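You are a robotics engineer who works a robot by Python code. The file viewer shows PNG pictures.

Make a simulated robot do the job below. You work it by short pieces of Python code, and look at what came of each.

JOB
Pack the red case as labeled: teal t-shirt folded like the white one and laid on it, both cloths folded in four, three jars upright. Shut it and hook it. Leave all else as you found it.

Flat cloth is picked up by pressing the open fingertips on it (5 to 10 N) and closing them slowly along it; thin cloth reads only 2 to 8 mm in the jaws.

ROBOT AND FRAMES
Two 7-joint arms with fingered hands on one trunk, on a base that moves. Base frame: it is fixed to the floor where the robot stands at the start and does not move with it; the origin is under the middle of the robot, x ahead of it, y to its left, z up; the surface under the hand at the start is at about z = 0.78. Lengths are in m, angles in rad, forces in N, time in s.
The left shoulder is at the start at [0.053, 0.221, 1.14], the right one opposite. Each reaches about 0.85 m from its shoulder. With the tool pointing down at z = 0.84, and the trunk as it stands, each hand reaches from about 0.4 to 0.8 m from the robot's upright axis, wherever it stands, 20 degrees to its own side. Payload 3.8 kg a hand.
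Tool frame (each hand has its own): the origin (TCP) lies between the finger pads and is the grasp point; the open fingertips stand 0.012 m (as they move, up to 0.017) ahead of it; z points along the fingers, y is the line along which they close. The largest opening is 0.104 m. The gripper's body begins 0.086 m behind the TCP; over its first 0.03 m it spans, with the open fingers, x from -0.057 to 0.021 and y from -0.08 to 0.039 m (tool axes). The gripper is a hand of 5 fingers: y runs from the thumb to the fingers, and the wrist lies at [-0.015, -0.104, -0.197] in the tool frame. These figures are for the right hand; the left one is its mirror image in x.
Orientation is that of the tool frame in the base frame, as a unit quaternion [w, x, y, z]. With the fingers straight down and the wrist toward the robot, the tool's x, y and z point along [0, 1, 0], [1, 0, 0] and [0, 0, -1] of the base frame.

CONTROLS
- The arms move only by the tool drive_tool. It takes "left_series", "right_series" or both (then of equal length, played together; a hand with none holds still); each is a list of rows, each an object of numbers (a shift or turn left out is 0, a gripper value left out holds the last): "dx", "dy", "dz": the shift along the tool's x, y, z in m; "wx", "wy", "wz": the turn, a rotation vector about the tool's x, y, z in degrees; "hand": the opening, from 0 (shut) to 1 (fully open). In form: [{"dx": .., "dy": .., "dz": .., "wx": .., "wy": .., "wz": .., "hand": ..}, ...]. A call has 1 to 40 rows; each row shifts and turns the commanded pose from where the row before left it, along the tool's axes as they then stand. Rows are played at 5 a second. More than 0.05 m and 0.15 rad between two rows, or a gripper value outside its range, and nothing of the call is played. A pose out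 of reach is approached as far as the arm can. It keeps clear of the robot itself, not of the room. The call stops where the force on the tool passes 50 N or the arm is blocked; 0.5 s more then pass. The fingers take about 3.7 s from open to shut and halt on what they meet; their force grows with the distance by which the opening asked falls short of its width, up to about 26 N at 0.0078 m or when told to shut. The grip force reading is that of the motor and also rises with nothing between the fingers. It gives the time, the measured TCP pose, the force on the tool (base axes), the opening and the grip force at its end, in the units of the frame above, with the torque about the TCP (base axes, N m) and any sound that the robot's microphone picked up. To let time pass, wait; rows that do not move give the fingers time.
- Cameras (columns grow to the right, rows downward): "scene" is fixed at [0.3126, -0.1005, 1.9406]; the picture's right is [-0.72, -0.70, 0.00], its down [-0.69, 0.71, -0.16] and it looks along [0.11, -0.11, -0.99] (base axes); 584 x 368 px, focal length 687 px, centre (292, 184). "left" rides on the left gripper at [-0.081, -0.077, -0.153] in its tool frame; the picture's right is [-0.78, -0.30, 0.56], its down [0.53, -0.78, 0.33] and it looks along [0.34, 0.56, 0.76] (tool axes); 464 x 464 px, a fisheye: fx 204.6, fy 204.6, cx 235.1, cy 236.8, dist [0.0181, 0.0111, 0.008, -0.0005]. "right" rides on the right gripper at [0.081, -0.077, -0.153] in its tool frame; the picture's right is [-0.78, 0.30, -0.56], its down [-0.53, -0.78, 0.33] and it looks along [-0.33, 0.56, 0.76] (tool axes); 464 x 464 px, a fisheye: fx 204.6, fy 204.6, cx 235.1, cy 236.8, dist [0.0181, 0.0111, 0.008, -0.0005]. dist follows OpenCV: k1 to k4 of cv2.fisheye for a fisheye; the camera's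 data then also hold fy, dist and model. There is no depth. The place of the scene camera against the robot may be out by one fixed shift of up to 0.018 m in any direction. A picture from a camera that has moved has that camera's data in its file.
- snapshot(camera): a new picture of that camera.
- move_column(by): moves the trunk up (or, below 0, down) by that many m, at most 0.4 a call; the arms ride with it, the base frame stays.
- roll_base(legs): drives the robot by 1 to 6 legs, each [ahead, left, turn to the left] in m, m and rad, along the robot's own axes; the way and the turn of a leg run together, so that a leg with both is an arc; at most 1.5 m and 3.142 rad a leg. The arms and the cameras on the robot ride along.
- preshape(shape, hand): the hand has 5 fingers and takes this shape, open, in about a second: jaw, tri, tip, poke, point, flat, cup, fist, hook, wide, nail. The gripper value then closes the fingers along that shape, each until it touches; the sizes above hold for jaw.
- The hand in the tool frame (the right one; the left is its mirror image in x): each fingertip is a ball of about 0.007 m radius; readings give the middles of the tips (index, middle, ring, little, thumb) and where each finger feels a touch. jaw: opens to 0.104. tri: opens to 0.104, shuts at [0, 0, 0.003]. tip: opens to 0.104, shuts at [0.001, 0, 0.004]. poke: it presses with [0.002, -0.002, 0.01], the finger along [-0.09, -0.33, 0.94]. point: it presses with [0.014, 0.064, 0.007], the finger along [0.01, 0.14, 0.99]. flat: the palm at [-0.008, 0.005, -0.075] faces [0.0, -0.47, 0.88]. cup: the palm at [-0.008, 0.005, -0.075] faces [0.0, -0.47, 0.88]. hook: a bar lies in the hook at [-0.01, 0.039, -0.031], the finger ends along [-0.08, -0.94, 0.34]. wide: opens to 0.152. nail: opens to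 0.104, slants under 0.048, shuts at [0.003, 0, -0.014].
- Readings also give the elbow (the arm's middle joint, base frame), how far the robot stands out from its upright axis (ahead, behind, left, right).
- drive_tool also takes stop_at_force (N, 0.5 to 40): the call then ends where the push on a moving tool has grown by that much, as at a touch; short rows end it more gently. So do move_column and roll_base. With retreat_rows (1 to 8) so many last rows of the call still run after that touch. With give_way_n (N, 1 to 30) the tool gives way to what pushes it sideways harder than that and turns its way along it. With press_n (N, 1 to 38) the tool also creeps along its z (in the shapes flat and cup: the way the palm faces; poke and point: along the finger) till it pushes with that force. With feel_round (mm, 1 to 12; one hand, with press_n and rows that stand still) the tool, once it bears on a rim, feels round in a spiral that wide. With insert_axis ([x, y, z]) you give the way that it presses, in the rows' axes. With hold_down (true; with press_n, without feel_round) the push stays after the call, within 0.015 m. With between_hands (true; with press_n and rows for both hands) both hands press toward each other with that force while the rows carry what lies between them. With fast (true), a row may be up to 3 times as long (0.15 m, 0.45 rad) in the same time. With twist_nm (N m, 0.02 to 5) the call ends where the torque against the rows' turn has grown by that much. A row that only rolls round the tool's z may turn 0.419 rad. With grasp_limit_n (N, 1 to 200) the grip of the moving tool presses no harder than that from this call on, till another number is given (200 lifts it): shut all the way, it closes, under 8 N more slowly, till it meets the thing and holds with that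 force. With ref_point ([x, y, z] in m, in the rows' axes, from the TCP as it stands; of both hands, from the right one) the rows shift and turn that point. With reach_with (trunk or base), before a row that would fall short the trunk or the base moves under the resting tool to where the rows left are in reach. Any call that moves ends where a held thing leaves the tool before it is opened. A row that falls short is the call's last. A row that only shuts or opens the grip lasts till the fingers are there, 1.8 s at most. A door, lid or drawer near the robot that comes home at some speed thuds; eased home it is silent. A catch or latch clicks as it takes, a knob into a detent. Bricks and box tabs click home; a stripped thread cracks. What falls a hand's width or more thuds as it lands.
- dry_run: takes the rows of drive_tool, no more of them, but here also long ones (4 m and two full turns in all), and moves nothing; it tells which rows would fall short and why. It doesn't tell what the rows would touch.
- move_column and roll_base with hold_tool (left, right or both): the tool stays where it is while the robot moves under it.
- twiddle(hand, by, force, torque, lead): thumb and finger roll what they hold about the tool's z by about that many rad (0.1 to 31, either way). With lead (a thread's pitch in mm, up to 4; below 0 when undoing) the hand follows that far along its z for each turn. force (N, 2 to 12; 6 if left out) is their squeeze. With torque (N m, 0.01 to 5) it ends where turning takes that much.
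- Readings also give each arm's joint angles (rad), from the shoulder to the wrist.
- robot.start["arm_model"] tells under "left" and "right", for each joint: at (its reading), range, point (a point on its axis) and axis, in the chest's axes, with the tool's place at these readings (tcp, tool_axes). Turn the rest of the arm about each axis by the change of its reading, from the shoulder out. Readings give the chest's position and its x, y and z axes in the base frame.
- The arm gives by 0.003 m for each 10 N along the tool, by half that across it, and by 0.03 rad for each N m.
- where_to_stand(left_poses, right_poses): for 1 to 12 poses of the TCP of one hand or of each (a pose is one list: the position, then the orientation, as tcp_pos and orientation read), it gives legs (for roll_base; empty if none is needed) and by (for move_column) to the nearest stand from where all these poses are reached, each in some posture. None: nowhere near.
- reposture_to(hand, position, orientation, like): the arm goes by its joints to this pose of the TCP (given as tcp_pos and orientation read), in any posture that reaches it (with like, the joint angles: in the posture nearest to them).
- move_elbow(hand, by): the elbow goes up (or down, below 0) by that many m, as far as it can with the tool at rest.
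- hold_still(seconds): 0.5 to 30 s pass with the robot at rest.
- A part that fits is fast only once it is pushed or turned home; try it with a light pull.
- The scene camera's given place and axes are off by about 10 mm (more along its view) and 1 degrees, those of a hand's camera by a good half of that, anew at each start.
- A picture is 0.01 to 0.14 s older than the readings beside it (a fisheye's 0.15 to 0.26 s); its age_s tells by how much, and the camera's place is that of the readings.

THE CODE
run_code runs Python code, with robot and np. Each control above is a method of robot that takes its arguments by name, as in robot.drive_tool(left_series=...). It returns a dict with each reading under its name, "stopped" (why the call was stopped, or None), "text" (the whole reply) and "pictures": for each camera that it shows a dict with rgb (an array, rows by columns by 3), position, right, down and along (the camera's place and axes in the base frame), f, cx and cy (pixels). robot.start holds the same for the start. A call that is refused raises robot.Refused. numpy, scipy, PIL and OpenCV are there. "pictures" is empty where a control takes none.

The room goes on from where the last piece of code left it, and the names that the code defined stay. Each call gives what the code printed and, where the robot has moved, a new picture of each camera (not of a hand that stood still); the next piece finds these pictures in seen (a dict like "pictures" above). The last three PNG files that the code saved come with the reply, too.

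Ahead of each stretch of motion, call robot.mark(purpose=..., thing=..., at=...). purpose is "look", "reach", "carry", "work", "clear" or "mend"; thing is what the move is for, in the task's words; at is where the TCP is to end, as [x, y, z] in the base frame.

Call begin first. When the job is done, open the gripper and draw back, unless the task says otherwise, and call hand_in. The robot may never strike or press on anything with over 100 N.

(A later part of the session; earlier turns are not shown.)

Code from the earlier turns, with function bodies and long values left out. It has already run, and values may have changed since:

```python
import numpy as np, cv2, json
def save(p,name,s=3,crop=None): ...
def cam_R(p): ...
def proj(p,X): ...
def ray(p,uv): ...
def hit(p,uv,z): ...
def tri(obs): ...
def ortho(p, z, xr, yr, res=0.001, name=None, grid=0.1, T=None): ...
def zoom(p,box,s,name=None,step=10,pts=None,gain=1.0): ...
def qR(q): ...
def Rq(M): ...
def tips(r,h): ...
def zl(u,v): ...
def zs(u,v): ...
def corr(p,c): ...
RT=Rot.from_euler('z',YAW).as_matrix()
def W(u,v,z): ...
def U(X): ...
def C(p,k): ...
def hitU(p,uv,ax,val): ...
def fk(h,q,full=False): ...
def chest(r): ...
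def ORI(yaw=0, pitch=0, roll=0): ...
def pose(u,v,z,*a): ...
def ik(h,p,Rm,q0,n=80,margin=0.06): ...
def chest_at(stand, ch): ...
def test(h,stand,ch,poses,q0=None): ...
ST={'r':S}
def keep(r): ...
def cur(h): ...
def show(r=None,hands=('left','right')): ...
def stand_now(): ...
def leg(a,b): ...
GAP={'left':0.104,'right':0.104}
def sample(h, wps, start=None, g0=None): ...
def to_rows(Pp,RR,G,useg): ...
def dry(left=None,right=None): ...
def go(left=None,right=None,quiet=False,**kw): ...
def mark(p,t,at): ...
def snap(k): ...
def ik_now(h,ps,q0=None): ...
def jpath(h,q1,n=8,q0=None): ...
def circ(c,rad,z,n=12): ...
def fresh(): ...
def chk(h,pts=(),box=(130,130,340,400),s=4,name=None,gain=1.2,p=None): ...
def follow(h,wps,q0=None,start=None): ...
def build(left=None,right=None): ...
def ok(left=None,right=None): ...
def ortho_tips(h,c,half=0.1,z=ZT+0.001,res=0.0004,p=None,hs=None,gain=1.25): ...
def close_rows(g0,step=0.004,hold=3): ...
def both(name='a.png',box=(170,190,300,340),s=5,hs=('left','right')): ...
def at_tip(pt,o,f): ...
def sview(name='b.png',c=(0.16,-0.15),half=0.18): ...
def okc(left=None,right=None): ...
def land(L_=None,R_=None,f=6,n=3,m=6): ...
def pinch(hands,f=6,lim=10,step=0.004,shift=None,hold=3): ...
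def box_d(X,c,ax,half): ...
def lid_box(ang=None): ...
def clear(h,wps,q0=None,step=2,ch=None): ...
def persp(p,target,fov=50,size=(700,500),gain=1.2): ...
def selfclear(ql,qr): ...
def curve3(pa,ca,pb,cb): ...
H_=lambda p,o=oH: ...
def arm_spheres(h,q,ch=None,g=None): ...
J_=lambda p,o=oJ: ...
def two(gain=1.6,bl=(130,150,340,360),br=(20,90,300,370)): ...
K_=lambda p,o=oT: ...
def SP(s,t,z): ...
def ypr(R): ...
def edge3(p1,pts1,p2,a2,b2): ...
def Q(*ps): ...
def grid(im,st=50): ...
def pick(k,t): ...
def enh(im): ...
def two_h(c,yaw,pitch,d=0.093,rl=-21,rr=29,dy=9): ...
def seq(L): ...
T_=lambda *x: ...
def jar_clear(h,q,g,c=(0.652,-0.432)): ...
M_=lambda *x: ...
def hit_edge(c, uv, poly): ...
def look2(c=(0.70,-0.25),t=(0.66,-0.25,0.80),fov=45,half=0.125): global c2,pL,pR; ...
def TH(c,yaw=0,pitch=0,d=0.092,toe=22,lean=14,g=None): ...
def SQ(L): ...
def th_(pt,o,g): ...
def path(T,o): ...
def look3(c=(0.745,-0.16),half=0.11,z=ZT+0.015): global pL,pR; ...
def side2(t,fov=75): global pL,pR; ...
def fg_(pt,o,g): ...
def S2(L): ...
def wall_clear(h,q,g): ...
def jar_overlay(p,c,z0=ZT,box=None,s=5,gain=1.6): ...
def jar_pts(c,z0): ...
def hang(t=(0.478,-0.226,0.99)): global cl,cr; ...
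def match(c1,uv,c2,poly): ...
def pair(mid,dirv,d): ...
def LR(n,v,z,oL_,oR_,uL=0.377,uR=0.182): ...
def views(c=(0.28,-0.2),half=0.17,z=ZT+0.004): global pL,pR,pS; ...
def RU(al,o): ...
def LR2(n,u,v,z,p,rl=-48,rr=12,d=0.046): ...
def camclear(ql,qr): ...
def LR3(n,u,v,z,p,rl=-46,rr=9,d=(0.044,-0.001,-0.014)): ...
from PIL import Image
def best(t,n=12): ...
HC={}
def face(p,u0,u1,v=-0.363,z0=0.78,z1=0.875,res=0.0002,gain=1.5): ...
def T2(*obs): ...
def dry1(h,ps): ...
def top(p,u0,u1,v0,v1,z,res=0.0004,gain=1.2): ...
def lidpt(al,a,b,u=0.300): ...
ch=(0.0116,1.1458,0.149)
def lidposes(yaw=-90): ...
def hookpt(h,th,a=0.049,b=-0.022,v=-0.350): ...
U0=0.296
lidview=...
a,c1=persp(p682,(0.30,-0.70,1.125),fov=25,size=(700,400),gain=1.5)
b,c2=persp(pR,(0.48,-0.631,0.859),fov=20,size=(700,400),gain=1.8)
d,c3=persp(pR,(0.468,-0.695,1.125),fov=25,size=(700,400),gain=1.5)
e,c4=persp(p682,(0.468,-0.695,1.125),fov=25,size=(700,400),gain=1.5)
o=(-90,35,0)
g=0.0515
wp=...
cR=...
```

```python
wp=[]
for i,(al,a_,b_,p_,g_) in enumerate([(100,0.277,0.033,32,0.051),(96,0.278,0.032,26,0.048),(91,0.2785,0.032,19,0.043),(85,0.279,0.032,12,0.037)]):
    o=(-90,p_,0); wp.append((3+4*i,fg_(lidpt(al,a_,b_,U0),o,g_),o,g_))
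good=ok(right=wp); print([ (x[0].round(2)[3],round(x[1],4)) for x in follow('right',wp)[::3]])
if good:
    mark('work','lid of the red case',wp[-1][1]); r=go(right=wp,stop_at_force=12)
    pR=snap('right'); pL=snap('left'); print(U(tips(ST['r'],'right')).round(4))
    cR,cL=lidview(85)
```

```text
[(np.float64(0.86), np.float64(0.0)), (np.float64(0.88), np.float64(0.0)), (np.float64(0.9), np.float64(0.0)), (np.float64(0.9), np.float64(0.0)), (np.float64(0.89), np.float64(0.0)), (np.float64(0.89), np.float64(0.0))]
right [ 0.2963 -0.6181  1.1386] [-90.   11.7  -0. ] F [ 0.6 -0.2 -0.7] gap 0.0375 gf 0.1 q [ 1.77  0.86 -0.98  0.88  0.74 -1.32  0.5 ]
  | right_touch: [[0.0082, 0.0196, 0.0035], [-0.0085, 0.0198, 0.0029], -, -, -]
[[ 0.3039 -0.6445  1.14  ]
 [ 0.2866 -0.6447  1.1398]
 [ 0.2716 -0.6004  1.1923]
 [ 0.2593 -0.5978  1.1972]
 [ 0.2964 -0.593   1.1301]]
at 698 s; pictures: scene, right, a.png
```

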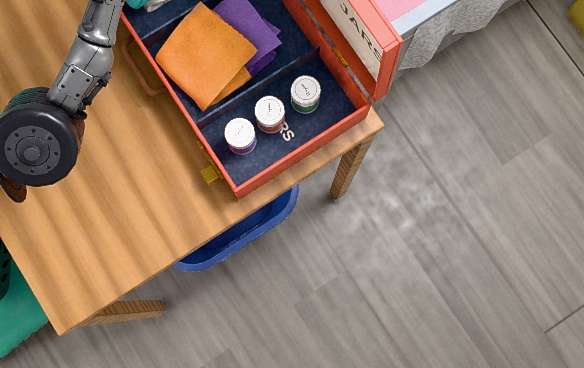

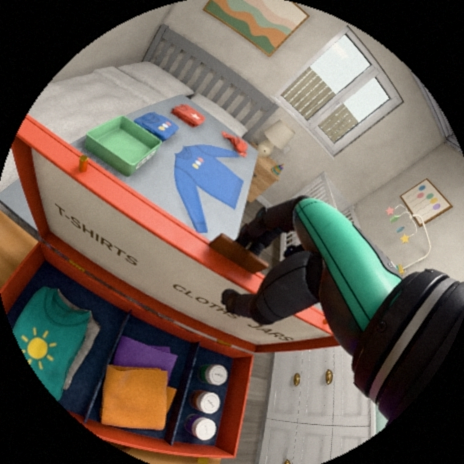

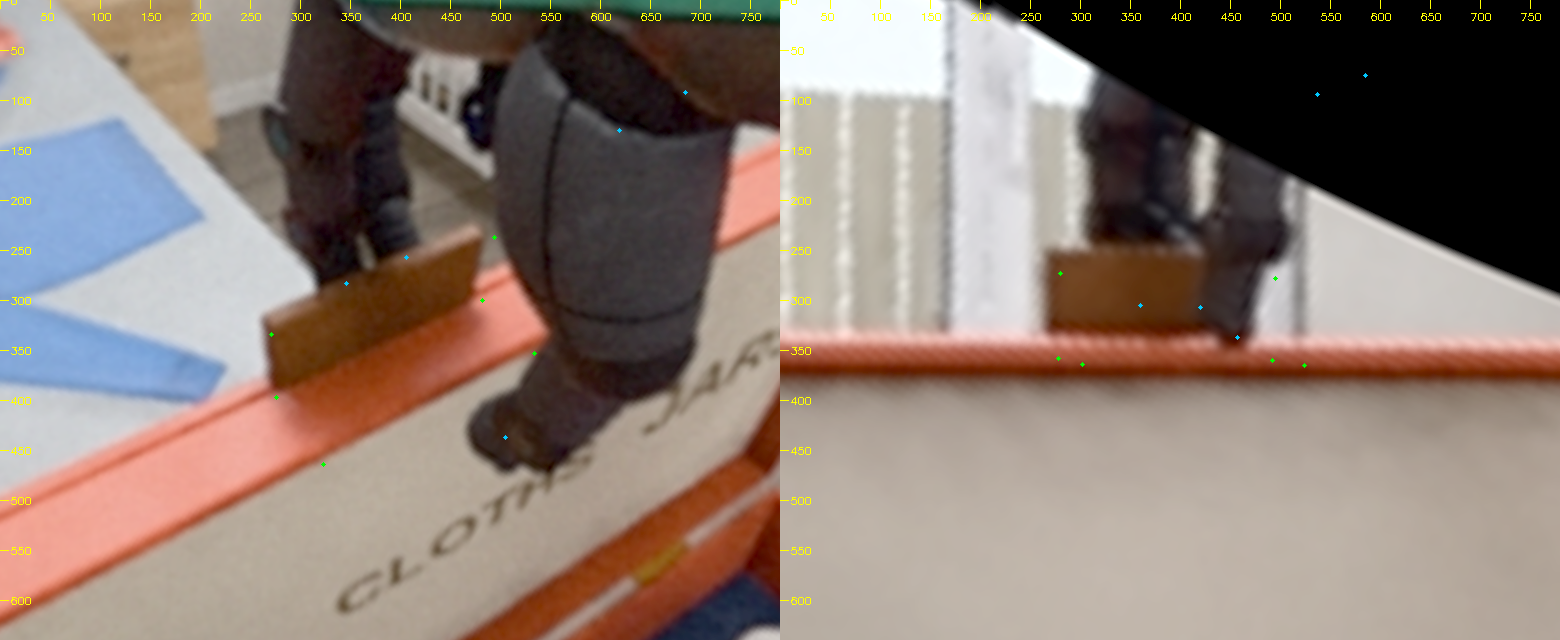

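```python
f0=lidpt(85,0.2795,0.032,U0)
wp=[(4,fg_(f0,(-90,7,0),0.031),(-90,7,0),0.031),(9,fg_(f0,(-90,7,0),0.011),(-90,7,0),0.011)]
good=ok(right=wp); print([ (float(x[0].round(2)[3]),round(x[1],4)) for x in follow('right',wp)[::3]])
if good:
    mark('work','lid of the red case',wp[-1][1]); r=go(right=wp,stop_at_force=10,grasp_limit_n=6)
    pR=snap('right'); pL=snap('left'); print(U(tips(ST['r'],'right')).round(4))
    cR,cL=lidview(85,40,16)
```

```text
[(0.88, np.float64(0.0)), (0.7, np.float64(0.0)), (0.58, np.float64(0.0)), (0.47, np.float64(0.0001))]
right [ 0.2962 -0.6302  1.1441] [-90.1   7.2  -0.1] F [-0.2  1.2 -0.7] gap 0.0095 gf 0.0 q [ 1.91  0.68 -0.99  0.48  0.74 -1.28  0.33]
[[ 0.3051 -0.643   1.1409]
 [ 0.2874 -0.6424  1.1408]
 [ 0.2724 -0.6167  1.1985]
 [ 0.2594 -0.6145  1.2042]
 [ 0.2963 -0.6179  1.1395]]
at 701 s; pictures: scene, right, a.png
```

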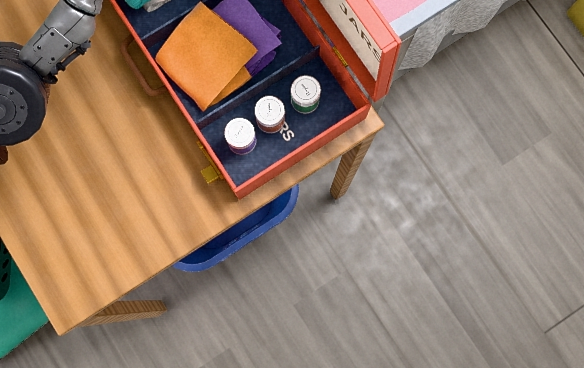

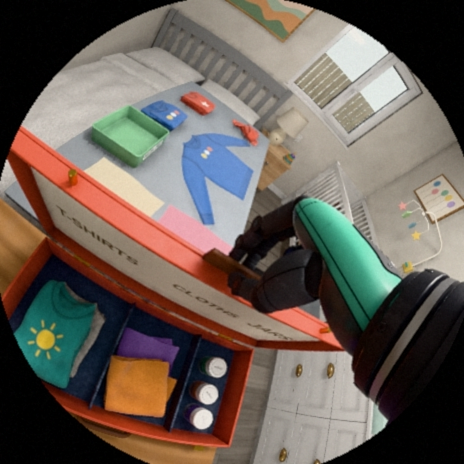

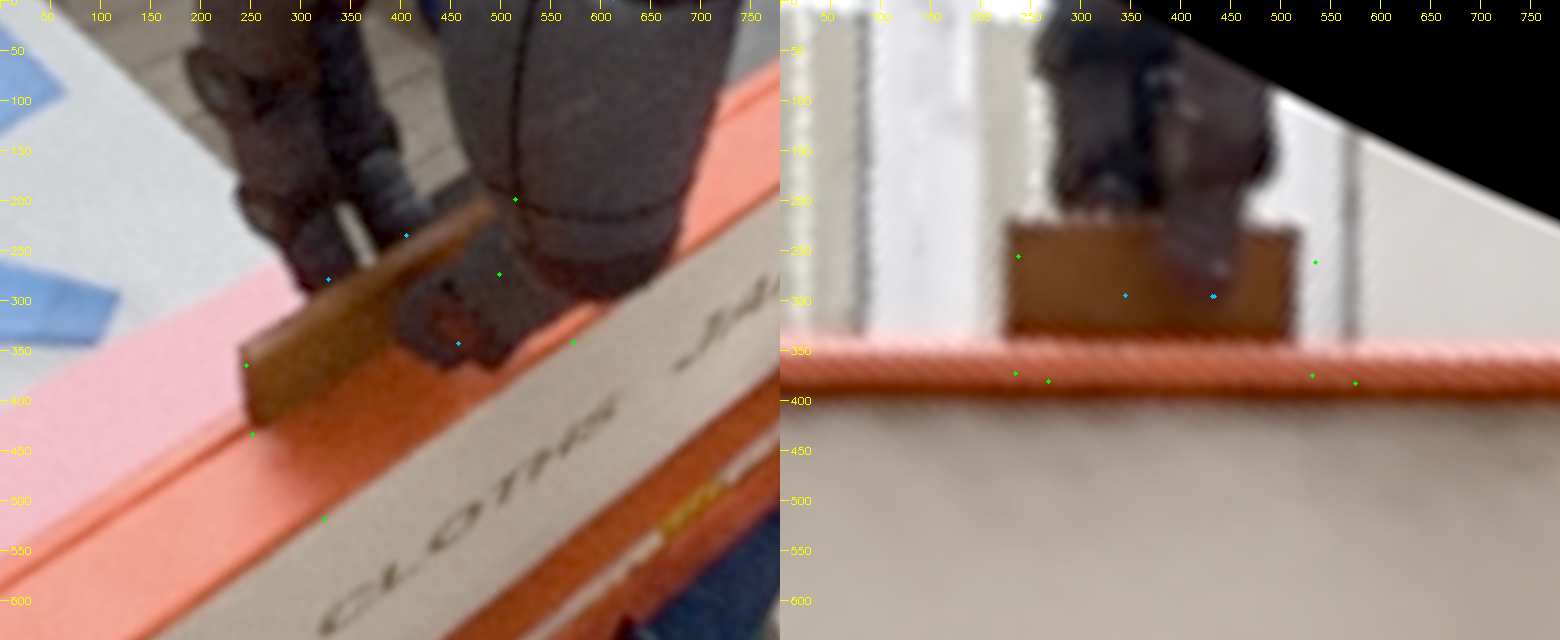

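```python
g=0.0105
def arc(al,p_,a_=0.2755,b_=0.010): 
    o=(-90,p_,0); return th_(lidpt(al,a_,b_,U0),o,g),o
PA=lambda al: float(np.interp(al,[0,10,25,40,55,70,85],[59,53,44,34,25,17,8]))
wp=[(n,)+arc(al,PA(al),a_,b_)+(None,) for n,al,a_,b_ in [(3,82.5,0.277,0.008),(6,76,0.2755,0.009),(9,68,0.2755,0.01),(12,60,0.2755,0.01),(15,52,0.2755,0.01),(19,45,0.2755,0.01)]]
full=wp+[(19+3*(i+1),)+arc(al,PA(al))+(None,) for i,al in enumerate([37,29,21,13,6,0])]
good=ok(right=full); out=follow('right',full); ql=np.array(ST['r']['left_joint angles'])
for i in range(0,38,3):
    X,r_,n_=arm_spheres('right',out[i][0],g=g); z=X[:,2]-r_
    print(i,out[i][0].round(2),'%.3f'%out[i][1],selfclear(ql,out[i][0]),'low %.3f'%z.min(),n_[z.argmin()])
if good:
    mark('work','lid of the red case',wp[-1][1]); r=go(right=wp)
    pR=snap('right'); pL=snap('left'); print(U(tips(ST['r'],'right')).round(4))
    cR,cL=lidview(45,40,20)
```

```text
0 [ 1.91  0.67 -0.99  0.48  0.74 -1.28  0.33] 0.000 (np.float64(0.189), 'cam', 'elbow') low 1.090 upper
3 [ 1.8   0.81 -0.98  0.78  0.75 -1.33  0.45] 0.000 (np.float64(0.22), 'cam', 'elbow') low 1.090 upper
6 [ 1.68  0.99 -0.96  1.15  0.76 -1.37  0.62] 0.000 (np.float64(0.246), 'cam', 'upper') low 1.075 elbow
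9 [ 1.57  1.16 -0.96  1.47  0.74 -1.37  0.8 ] 0.000 (np.float64(0.261), 'cam', 'upper') low 1.061 elbow
12 [ 1.48  1.3  -0.97  1.73  0.7  -1.35  0.96] 0.000 (np.float64(0.227), 'finger', 'cam') low 1.057 elbow
15 [ 1.4   1.42 -1.    1.95  0.62 -1.32  1.14] 0.000 (np.float64(0.182), 'cam', 'cam') low 1.059 elbow
18 [ 1.36  1.49 -1.03  2.07  0.54 -1.31  1.26] 0.000 (np.float64(0.154), 'cam', 'cam') low 1.057 finger
21 [ 1.29  1.57 -1.09  2.21  0.38 -1.3   1.43] 0.000 (np.float64(0.121), 'cam', 'cam') low 1.033 finger
24 [ 1.2   1.61 -1.17  2.33  0.15 -1.33  1.62] 0.000 (np.float64(0.098), 'cam', 'cam') low 1.002 finger
27 [ 1.11  1.6  -1.27  2.38 -0.11 -1.41  1.78] 0.000 (np.float64(0.099), 'cam', 'cam') low 0.969 finger
30 [ 1.01  1.55 -1.37  2.37 -0.35 -1.5   1.9 ] 0.000 (np.float64(0.105), 'finger', 'cam') low 0.933 finger
33 [ 0.93  1.47 -1.45  2.3  -0.55 -1.58  2.  ] 0.000 (np.float64(0.102), 'finger', 'cam') low 0.898 finger
36 [ 0.86  1.37 -1.52  2.19 -0.71 -1.66  2.07] 0.000 (np.float64(0.113), 'finger', 'cam') low 0.856 wrist
right [ 0.2955 -0.4578  1.07  ] [-89.9  31.2   0.2] F [-0.   1.4 -0.6] gap 0.0112 gf 0.0 q [ 1.3   1.52 -1.    2.11  0.5  -1.3   1.31]
[[ 0.3047 -0.4711  1.0728]
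 [ 0.2862 -0.4715  1.073 ]
 [ 0.2713 -0.4234  1.1141]
 [ 0.2582 -0.4191  1.1183]
 [ 0.2954 -0.4478  1.0599]]
at 705 s; pictures: scene, right, a.png
```

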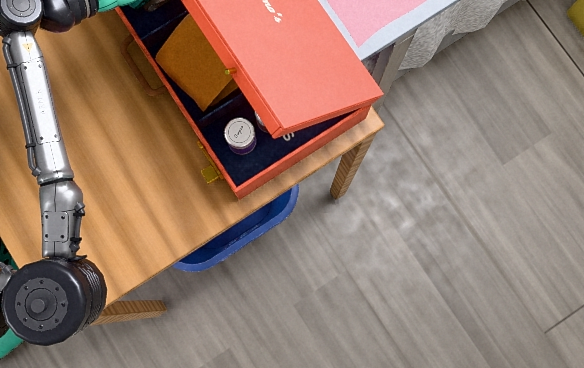

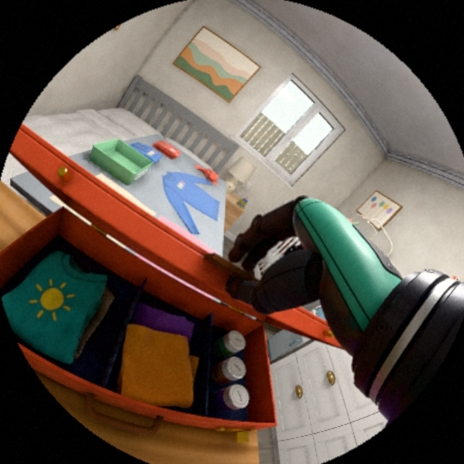

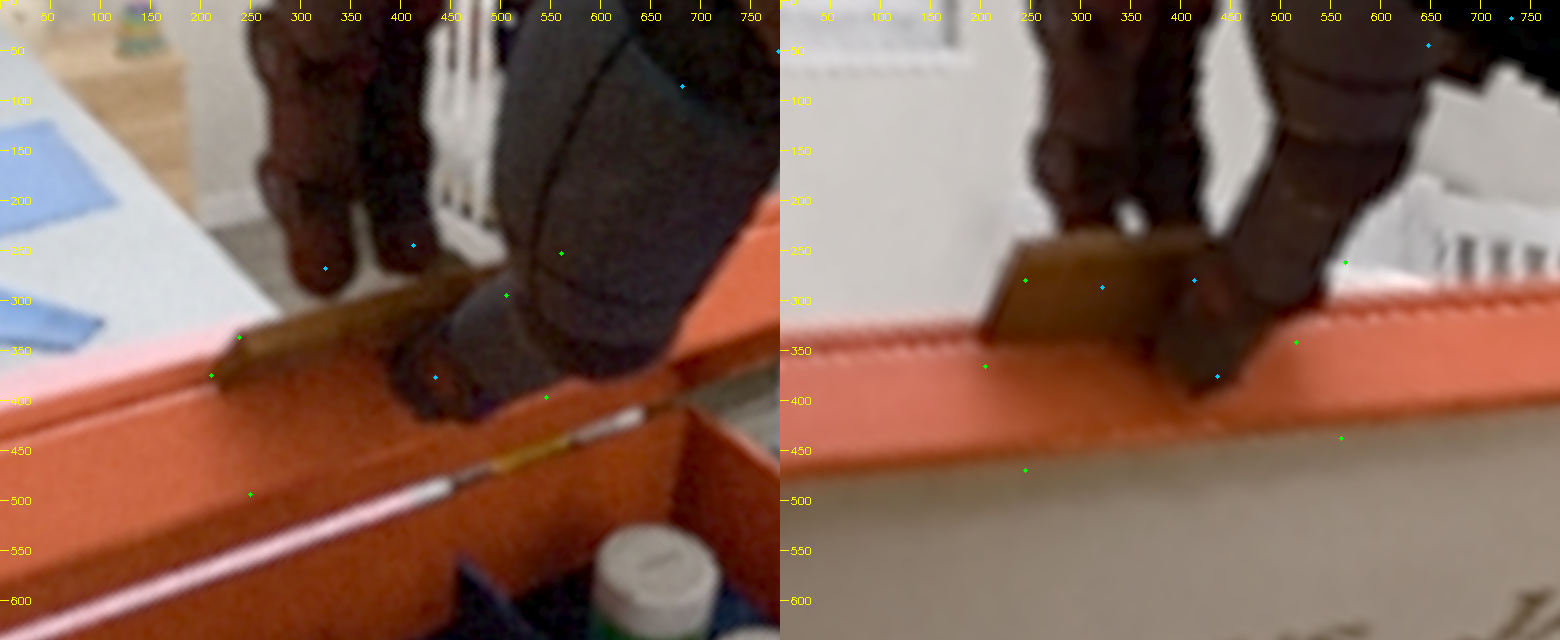

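```python
wp=[(n,)+arc(al,PA(al))+(None,) for n,al in [(3,41),(6,33),(9,25),(12,17),(15,10),(19,3.5)]]
if ok(right=wp):
    mark('work','lid of the red case',wp[-1][1]); r=go(right=wp)
    pR=snap('right'); pL=snap('left'); print(U(tips(ST['r'],'right')).round(4))
    cR,cL=lidview(3.5,50,24)
```

```text
right [ 0.2954 -0.365   0.8986] [-89.7  56.8  -0.3] F [ 0.2  3.8 -0.3] gap 0.0137 gf 6.5 q [ 0.8   1.41 -1.41  2.24 -0.67 -1.63  2.03]
  | right_touch: [[0.0091, 0.0073, 0.0061], [-0.0058, 0.0095, 0.0086], -, -, [0.0001, -0.0116, -0.0042]]
[[ 0.3034 -0.3741  0.9073]
 [ 0.2875 -0.3749  0.9086]
 [ 0.2706 -0.3112  0.926 ]
 [ 0.2597 -0.3046  0.9286]
 [ 0.2954 -0.3596  0.8868]]
at 709 s; pictures: scene, right, a.png
```

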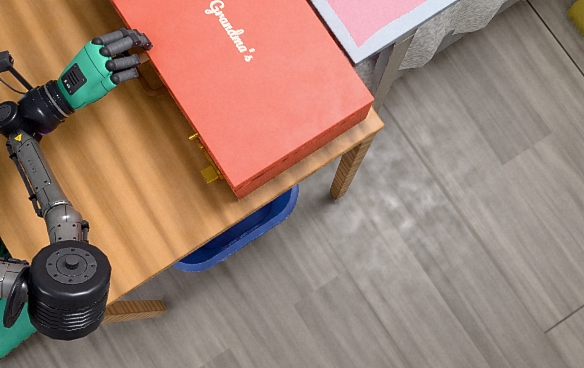

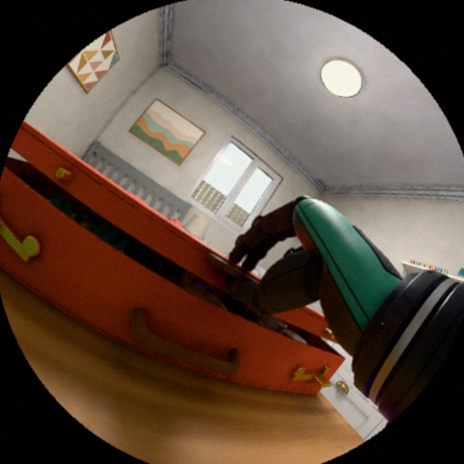

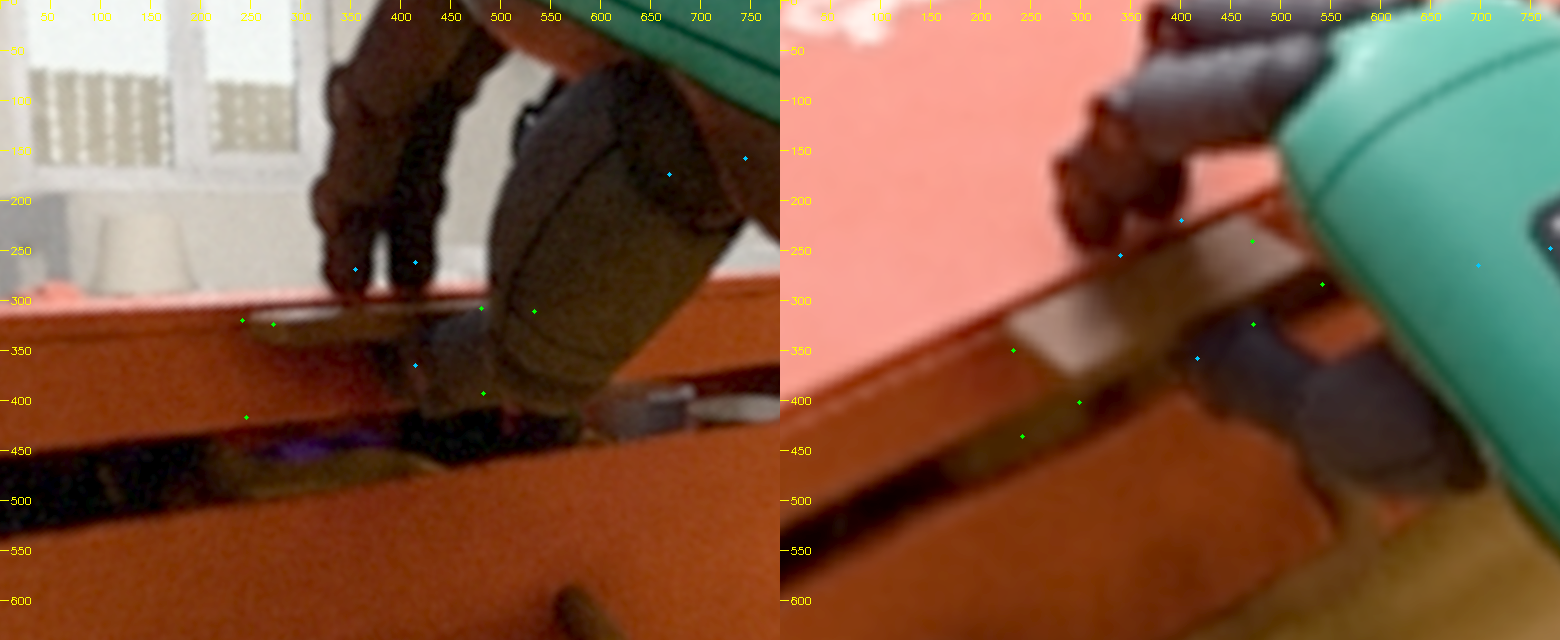

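```python
p0=U(cur('right')[0]); R0=cur('right')[1]
wp=[(4,tuple(p0+[0,0.0012,-0.009]),(-90,57.5,0),None),(10,tuple(p0+[0,0.0018,-0.020]),(-90,58,0),None)]
mark('work','lid of the red case',wp[-1][1]); r=go(right=wp,stop_at_force=5)
pR=snap('right'); pL=snap('left'); print(U(tips(ST['r'],'right')).round(4))
cR,cL=lidview(0,50,24)
```

```text
STOPPED: stopped in row 10 (right hand): the force on the tool changed by as much as was asked; the commanded pose now lies on the row's line, as far along as the tool got
right [ 0.2954 -0.3627  0.8821] [-90.3  58.5   0.3] F [-1.5  2.6  0. ] gap 0.0146 gf 5.8 q [ 0.85  1.36 -1.52  2.19 -0.72 -1.67  2.08]
  | right_touch: [[0.0079, 0.0081, 0.0063], [-0.0043, 0.0102, 0.0104], -, -, [0.0001, -0.0137, -0.0106]]
[[ 0.3033 -0.3715  0.8912]
 [ 0.2874 -0.3723  0.8924]
 [ 0.2701 -0.3048  0.9114]
 [ 0.258  -0.3     0.9132]
 [ 0.2955 -0.3576  0.8701]]
at 711 s; pictures: scene, right, a.png
```

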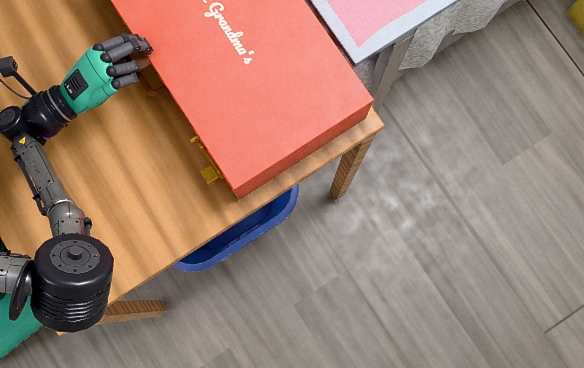

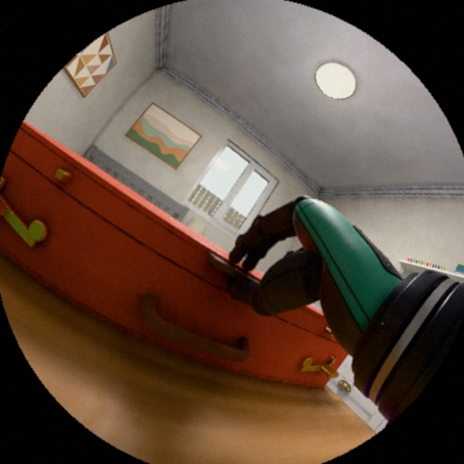

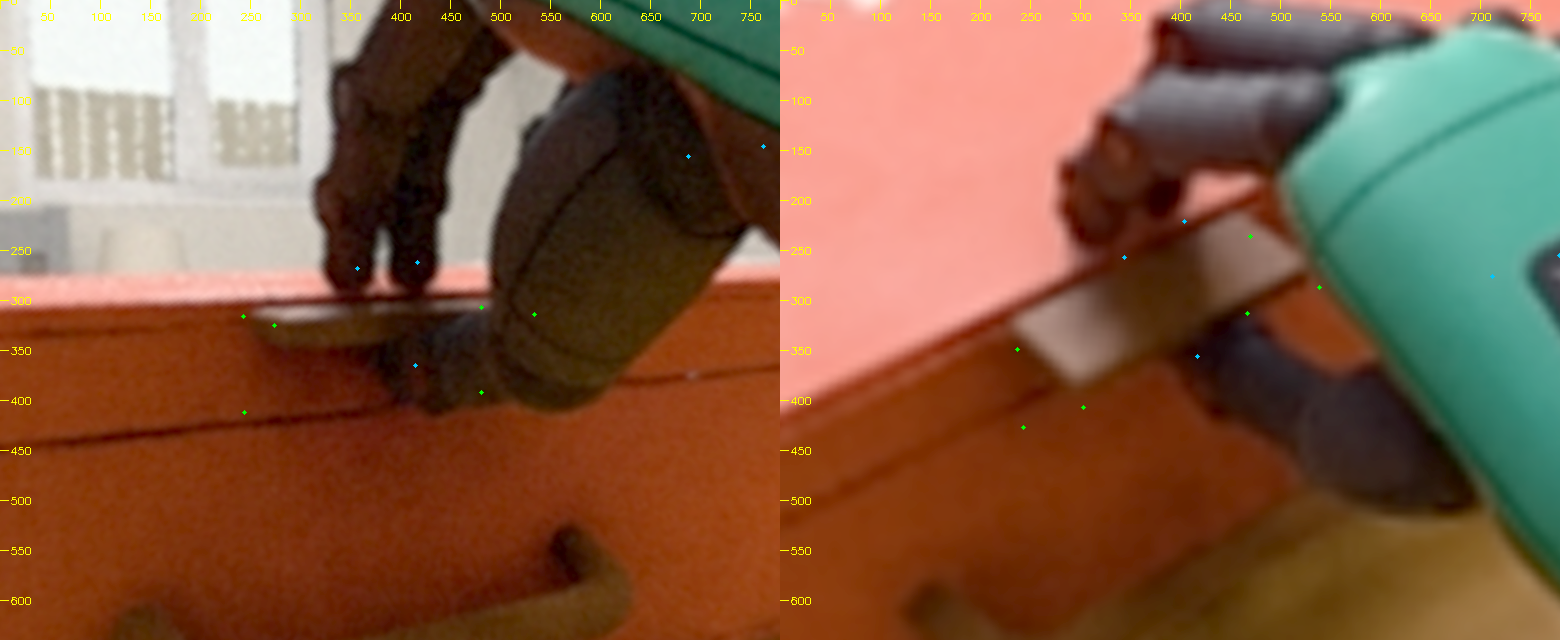

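```python
GAP['right']=0.0146
wp=[(3,(0.2954,-0.360,0.883),(-90,58,0),0.030),(9,(0.285,-0.30,0.885),(-90,52,0),0.04)]
good=ok(right=wp); print([ (x[0].round(2).tolist(),round(x[1],4)) for x in follow('right',wp)[::3]])
tgt=(0.31,0.275,-90)
test('right',tgt,ch,[(0.285,-0.30,0.885,-90,52,0)],q0=np.array(ST['r']['right_joint angles']))
test('left',tgt,ch,[(0.52,-0.23,0.96,-95,5,-10)],q0=np.array(ST['r']['left_joint angles']))
for h,sx in(('right',1),('left',-1)):
    o=(-90,5,0); test(h,tgt,ch,[tuple(np.round(at_tip(hookpt(h,th,v=v_),o,(sx*0.012,0.104,-0.02)),3).tolist())+o for th,v_ in((0,-0.31),(0,-0.35),(90,-0.35))])
if good:
    mark('clear','lid of the red case',wp[-1][1]); r=go(right=wp)
```

```text
[([0.85, 1.36, -1.52, 2.18, -0.73, -1.67, 2.08], np.float64(0.0)), ([0.85, 1.37, -1.51, 2.2, -0.72, -1.67, 2.07], np.float64(0.0)), ([0.83, 1.41, -1.53, 2.31, -0.69, -1.71, 2.05], np.float64(0.0)), ([0.8, 1.44, -1.55, 2.41, -0.69, -1.76, 2.04], np.float64(0.0))]
r (0.285, -0.3, 0.885, -90, 52, 0) err 0.000 [ 1.01  0.55 -1.47  1.88 -0.66 -1.32  1.66] elb [-0.04  0.02  0.97]
l (0.52, -0.23, 0.96, -95, 5, -10) err 0.000 [ 0.82  1.15 -0.57  2.18  1.   -1.22  0.8 ] elb [0.79 0.12 1.05]
r (0.068, -0.208, 0.763, -90, 5, 0) err 0.000 [ 0.62  1.16 -0.95  2.08  0.37 -0.96  1.1 ] elb [-0.17  0.15  1.02]
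r (0.068, -0.248, 0.763, -90, 5, 0) err 0.000 [ 0.7   1.05 -0.95  1.94  0.44 -0.96  1.  ] elb [-0.15  0.12  1.01]
r (0.095, -0.248, 0.834, -90, 5, 0) err 0.000 [ 0.81  1.04 -0.91  2.06  0.54 -1.16  0.97] elb [-0.15  0.11  1.02]
l (0.53, -0.208, 0.763, -90, 5, 0) err 0.000 [ 0.65  1.1  -0.98  2.09  0.34 -1.02  1.12] elb [0.78 0.14 1.01]
l (0.53, -0.248, 0.763, -90, 5, 0) err 0.000 [ 0.72  1.   -0.98  1.95  0.4  -1.01  1.03] elb [0.76 0.11 1.  ]
l (0.503, -0.248, 0.834, -90, 5, 0) err 0.000 [ 0.83  0.98 -0.94  2.06  0.5  -1.21  1.  ] elb [0.76 0.1  1.01]
right [ 0.2854 -0.3011  0.8851] [-89.7  51.3  -0.2] F [ 0.2  1.5 -0.3] gap 0.0409 gf 0.1 q [ 0.79  1.45 -1.52  2.42 -0.67 -1.74  2.03]
at 713 s; pictures: scene, right
```

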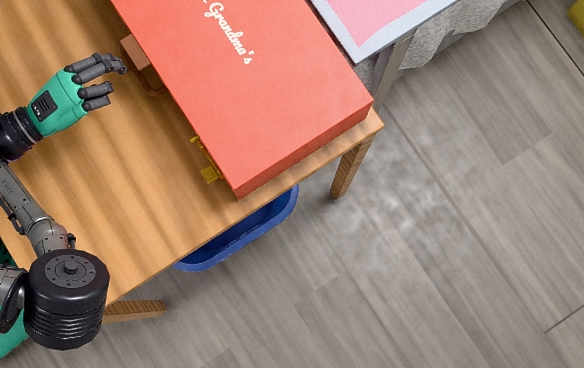

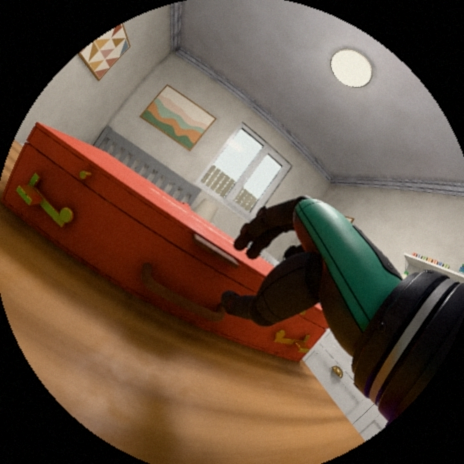

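```python
tgt=(0.315,0.28,-90); L=leg(stand_now(),tgt); print(L)
mark('reach','hooks of the red case',(0.285,-0.30,0.885))
r=keep(robot.roll_base(legs=[L],hold_tool='both')); show(r); print(stand_now())
r=keep(robot.preshape(shape='flat',hand='left')); print(r['left_fingertips'],r['left_finger_gap'])
pL=snap('left'); pR=snap('right'); print(U(tips(ST['r'],'left')).round(4))
Image.fromarray(np.hstack([cv2.resize(p['rgb'],None,fx=1.7,fy=1.7,interpolation=cv2.INTER_CUBIC) for p in (pL,pR)])).save('/tmp/a.png')
```

```text
[-0.03334685879959637, -0.019128294684371182, -0.628471824790199]
left [ 0.5201 -0.2302  0.9597] [-95.1   4.8 -10.1] F [ 0.9 -0.1 -1. ] gap 0.0389 gf 0.2 q [ 0.8   1.12 -0.55  2.17  0.98 -1.25  0.79]
right [ 0.2848 -0.301   0.8856] [-90.4  51.1  -0. ] F [ 0.9  1.5 -0.5] gap 0.0409 gf 0.1 q [ 1.06  0.57 -1.52  1.89 -0.61 -1.34  1.68]
(np.float64(0.3179370196793604), np.float64(0.2800588358138446), np.float64(-90.0875579898781))
[[-0.0125, 0.0935, -0.0222], [0.0096, 0.1034, -0.0162], [0.032, 0.0892, -0.016], [0.0569, 0.0684, -0.0289], [-0.0462, 0.0524, -0.0458]] 0.096
[[ 0.5038 -0.3201  0.9917]
 [ 0.5235 -0.3326  0.9828]
 [ 0.5466 -0.3208  0.9775]
 [ 0.5752 -0.3018  0.9841]
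 [ 0.4787 -0.2743  1.0173]]
at 720 s; pictures: scene, left, a.png
```

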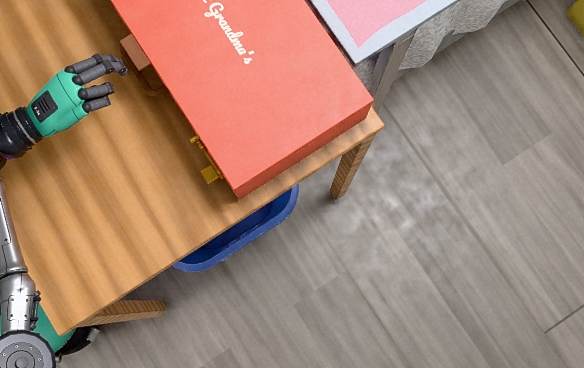

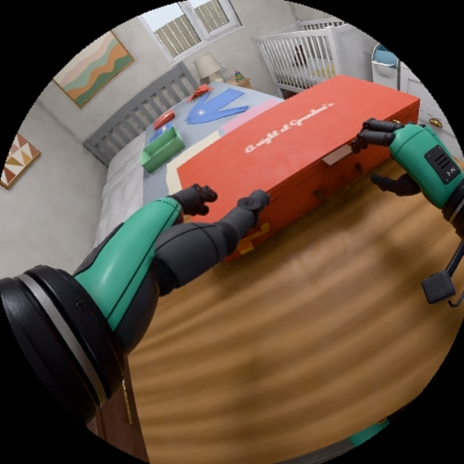

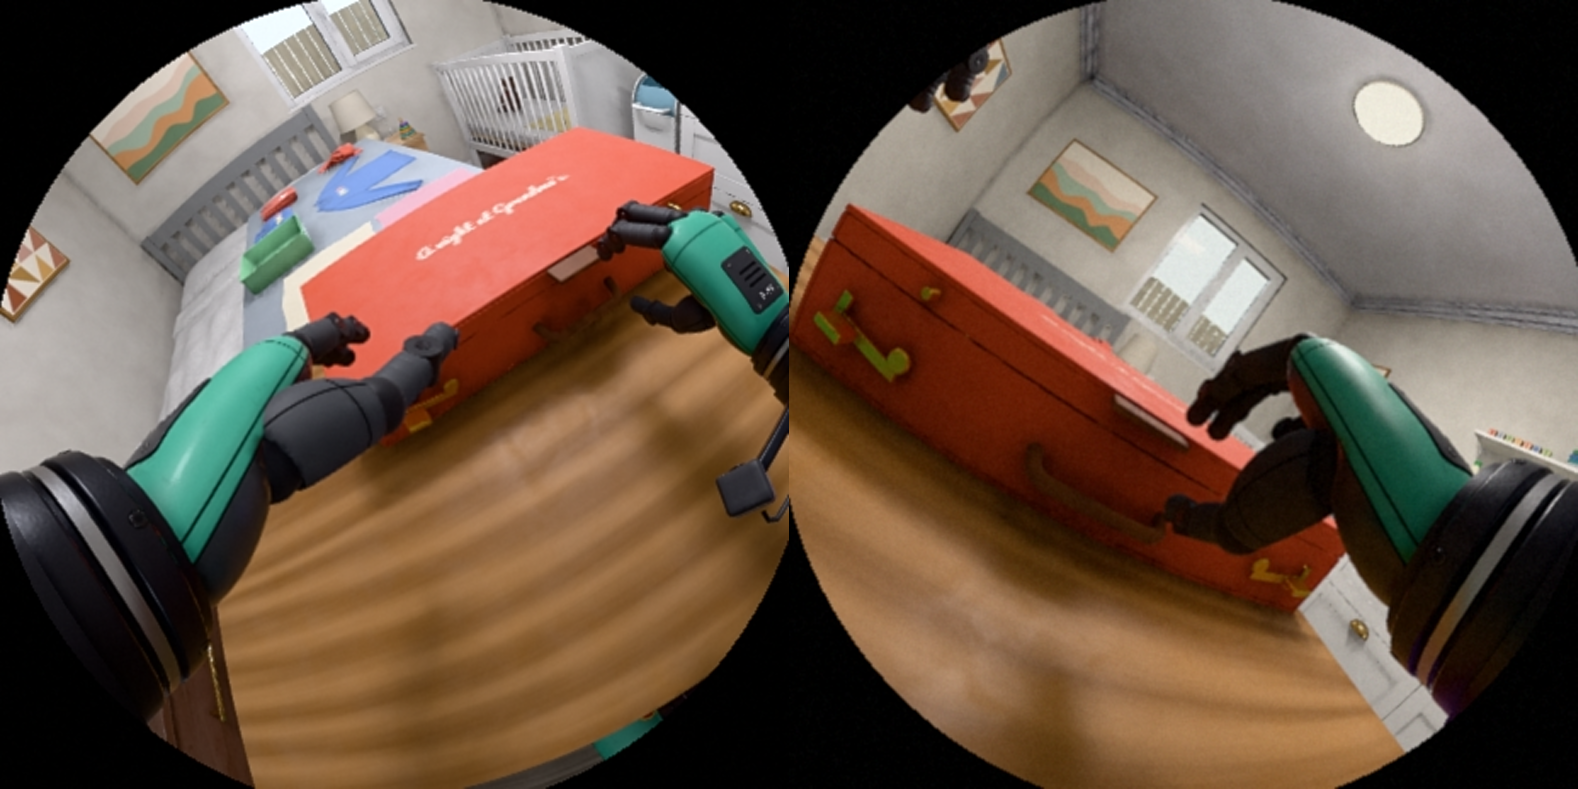

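```python
r=keep(robot.preshape(shape='flat',hand='right')); print(r['right_fingertips'])
IX={h:np.array(ST['r'][h+'_fingertips'][0]) for h in('left','right')}
OH={'left':(-73,16,10),'right':(-107,16,-10)}
def ix_(h,pt,o=None): return tuple(at_tip(pt,o or OH[h],IX[h]))
for h in('left','right'):
    print(h,((np.array(ST['r'][h+'_fingertips'])-IX[h])@(RT.T@ORI(*OH[h])).T).round(4))
    test(h,stand_now(),ch,[tuple(np.round(ix_(h,hookpt(h,th,v=v_)),3).tolist())+OH[h] for th,v_ in((4,-0.31),(4,-0.352),(45,-0.352),(90,-0.352))],q0=np.array(ST['r'][h+'_joint angles']))
print(hookpt('left',4),hookpt('right',4))
pS=snap('scene')
a=top(pL,0.43,0.57,-0.40,-0.31,0.817,res=0.0002,gain=1.5); b=top(pS,0.03,0.17,-0.40,-0.31,0.817,res=0.0002,gain=1.3)
Image.fromarray(np.hstack([a[:449],b[:449]])).save('/tmp/a.png')
```

```text
[[0.0113, 0.0913, -0.0209], [-0.0095, 0.1, -0.0121], [-0.0366, 0.0921, -0.0188], [-0.0568, 0.0679, -0.0284], [0.0474, 0.053, -0.046]]
left [[ 0.      0.      0.    ]
 [ 0.0257 -0.0025  0.0028]
 [ 0.0419  0.0141  0.0068]
 [ 0.0556  0.0432  0.0158]
 [-0.0428  0.0323  0.0051]]
l (0.51, -0.223, 0.747, -73, 16, 10) err 0.000 [ 0.58  0.71 -1.01  1.95 -0.2  -1.48  1.3 ] elb [0.71 0.11 0.93]
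l (0.51, -0.265, 0.747, -73, 16, 10) err 0.000 [ 0.65  0.64 -0.99  1.8  -0.17 -1.42  1.25] elb [0.69 0.09 0.93]
l (0.51, -0.265, 0.785, -73, 16, 10) err 0.000 [ 0.68  0.66 -0.95  1.89 -0.12 -1.49  1.19] elb [0.7  0.09 0.94]
l (0.482, -0.265, 0.815, -73, 16, 10) err 0.000 [ 0.73  0.58 -0.95  1.91 -0.12 -1.59  1.15] elb [0.68 0.07 0.93]
right [[ 0.      0.      0.    ]
 [-0.0239 -0.0029 -0.0025]
 [-0.0452  0.0148  0.0062]
 [-0.0548  0.0458  0.012 ]
 [ 0.0504  0.0284  0.0072]]
r (0.089, -0.227, 0.752, -107, 16, -10) err 0.000 [ 0.92  0.91 -1.37  1.97 -0.01 -1.43  1.53] elb [-0.12  0.08  1.  ]
r (0.089, -0.269, 0.752, -107, 16, -10) err 0.000 [ 0.96  0.83 -1.34  1.83  0.03 -1.36  1.47] elb [-0.1   0.07  0.99]
r (0.089, -0.269, 0.79, -107, 16, -10) err 0.000 [ 0.99  0.87 -1.3   1.91  0.09 -1.42  1.41] elb [-0.11  0.07  1.01]
r (0.117, -0.269, 0.82, -107, 16, -10) err 0.000 [ 1.04  0.81 -1.27  1.94  0.13 -1.53  1.37] elb [-0.09  0.05  1.01]
[ 0.5194 -0.35    0.7955] [ 0.0786 -0.35    0.7955]
at 721 s; pictures: scene, right, a.png
```

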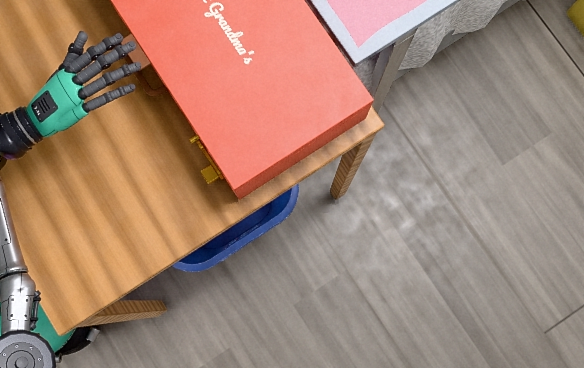

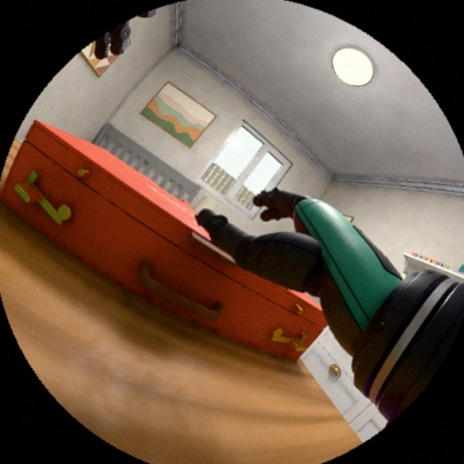

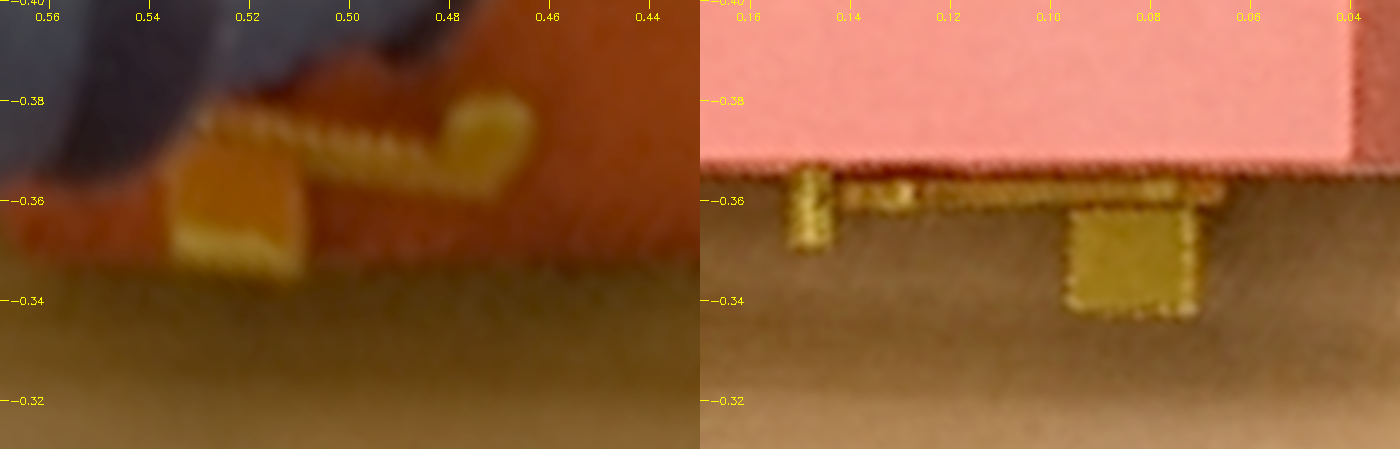

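```python
IX['right']=IX['left']*np.array([-1,1,1])
wl=[(16,ix_('left',(0.519,-0.305,0.865)),OH['left'],None)]
wr=[(8,ix_('right',(0.19,-0.315,0.935),(-98,35,-5)),(-98,35,-5),None),(16,ix_('right',(0.079,-0.305,0.865)),OH['right'],None)]
good=ok(left=wl,right=wr); ol=follow('left',wl); orr=follow('right',wr)
print([selfclear(a[0],b[0])[0] for a,b in zip(ol[::2],orr[::2])],[round(b[1],3) for b in orr[::2]])
if good:
    mark('reach','hooks of the red case',wr[-1][1]); r=go(left=wl,right=wr)
    pL1=snap('left'); pR1=snap('right')
    for h in('left','right'): print(h,ST['r'][h+'_fingertips'],U(tips(ST['r'],h))[0].round(4))
    def hookview(pl,pr,key,fov=36):
        ims=[]
        for h,p,u_ in(('left',pl,0.495),('right',pr,0.103)):
            a,c=persp(p,(u_,-0.355,0.835),fov=fov,size=(780,700),gain=1.7); HC[(key,h)]=c
            for X in tips(ST['r'],h):
                x,y=proj(c,X); cv2.circle(a,(int(x),int(y)),2,(0,200,255),-1)
            ims.append(grid(a))
        Image.fromarray(np.hstack(ims)).save('/tmp/a.png')
    hookview(pL1,pR1,'h1')
```

```text
[np.float64(0.135), np.float64(0.14), np.float64(0.146), np.float64(0.119), np.float64(0.091), np.float64(0.07), np.float64(0.066), np.float64(0.072), np.float64(0.076)] [np.float64(0.0), np.float64(0.0), np.float64(0.0), np.float64(0.0), np.float64(0.0), np.float64(0.0), np.float64(0.0), np.float64(0.0), np.float64(0.0)]
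left [ 0.51   -0.2177  0.8172] [-73.2  15.9   9.9] F [ 0.2  0.1 -0.3] gap 0.096 gf 0.1 q [ 0.67  0.78 -0.98  2.13 -0.08 -1.63  1.24]
right [ 0.0885 -0.2183  0.8167] [-107.1   15.9  -10. ] F [0.4 1.3 0.1] gap 0.096 gf 0.1 q [ 0.98  0.98 -1.31  2.15  0.1  -1.55  1.45]
left [[-0.0127, 0.0961, -0.0251], [0.0108, 0.1064, -0.0209], [0.032, 0.0968, -0.0242], [0.0559, 0.0764, -0.0354], [-0.0396, 0.0556, -0.0472]] [ 0.5189 -0.3051  0.8652]
right [[0.0118, 0.0959, -0.0244], [-0.0108, 0.1061, -0.0184], [-0.0333, 0.0976, -0.024], [-0.0556, 0.0748, -0.0371], [0.0415, 0.0558, -0.0471]] [ 0.0783 -0.3053  0.864 ]
at 725 s; pictures: scene, right, left, a.png
```

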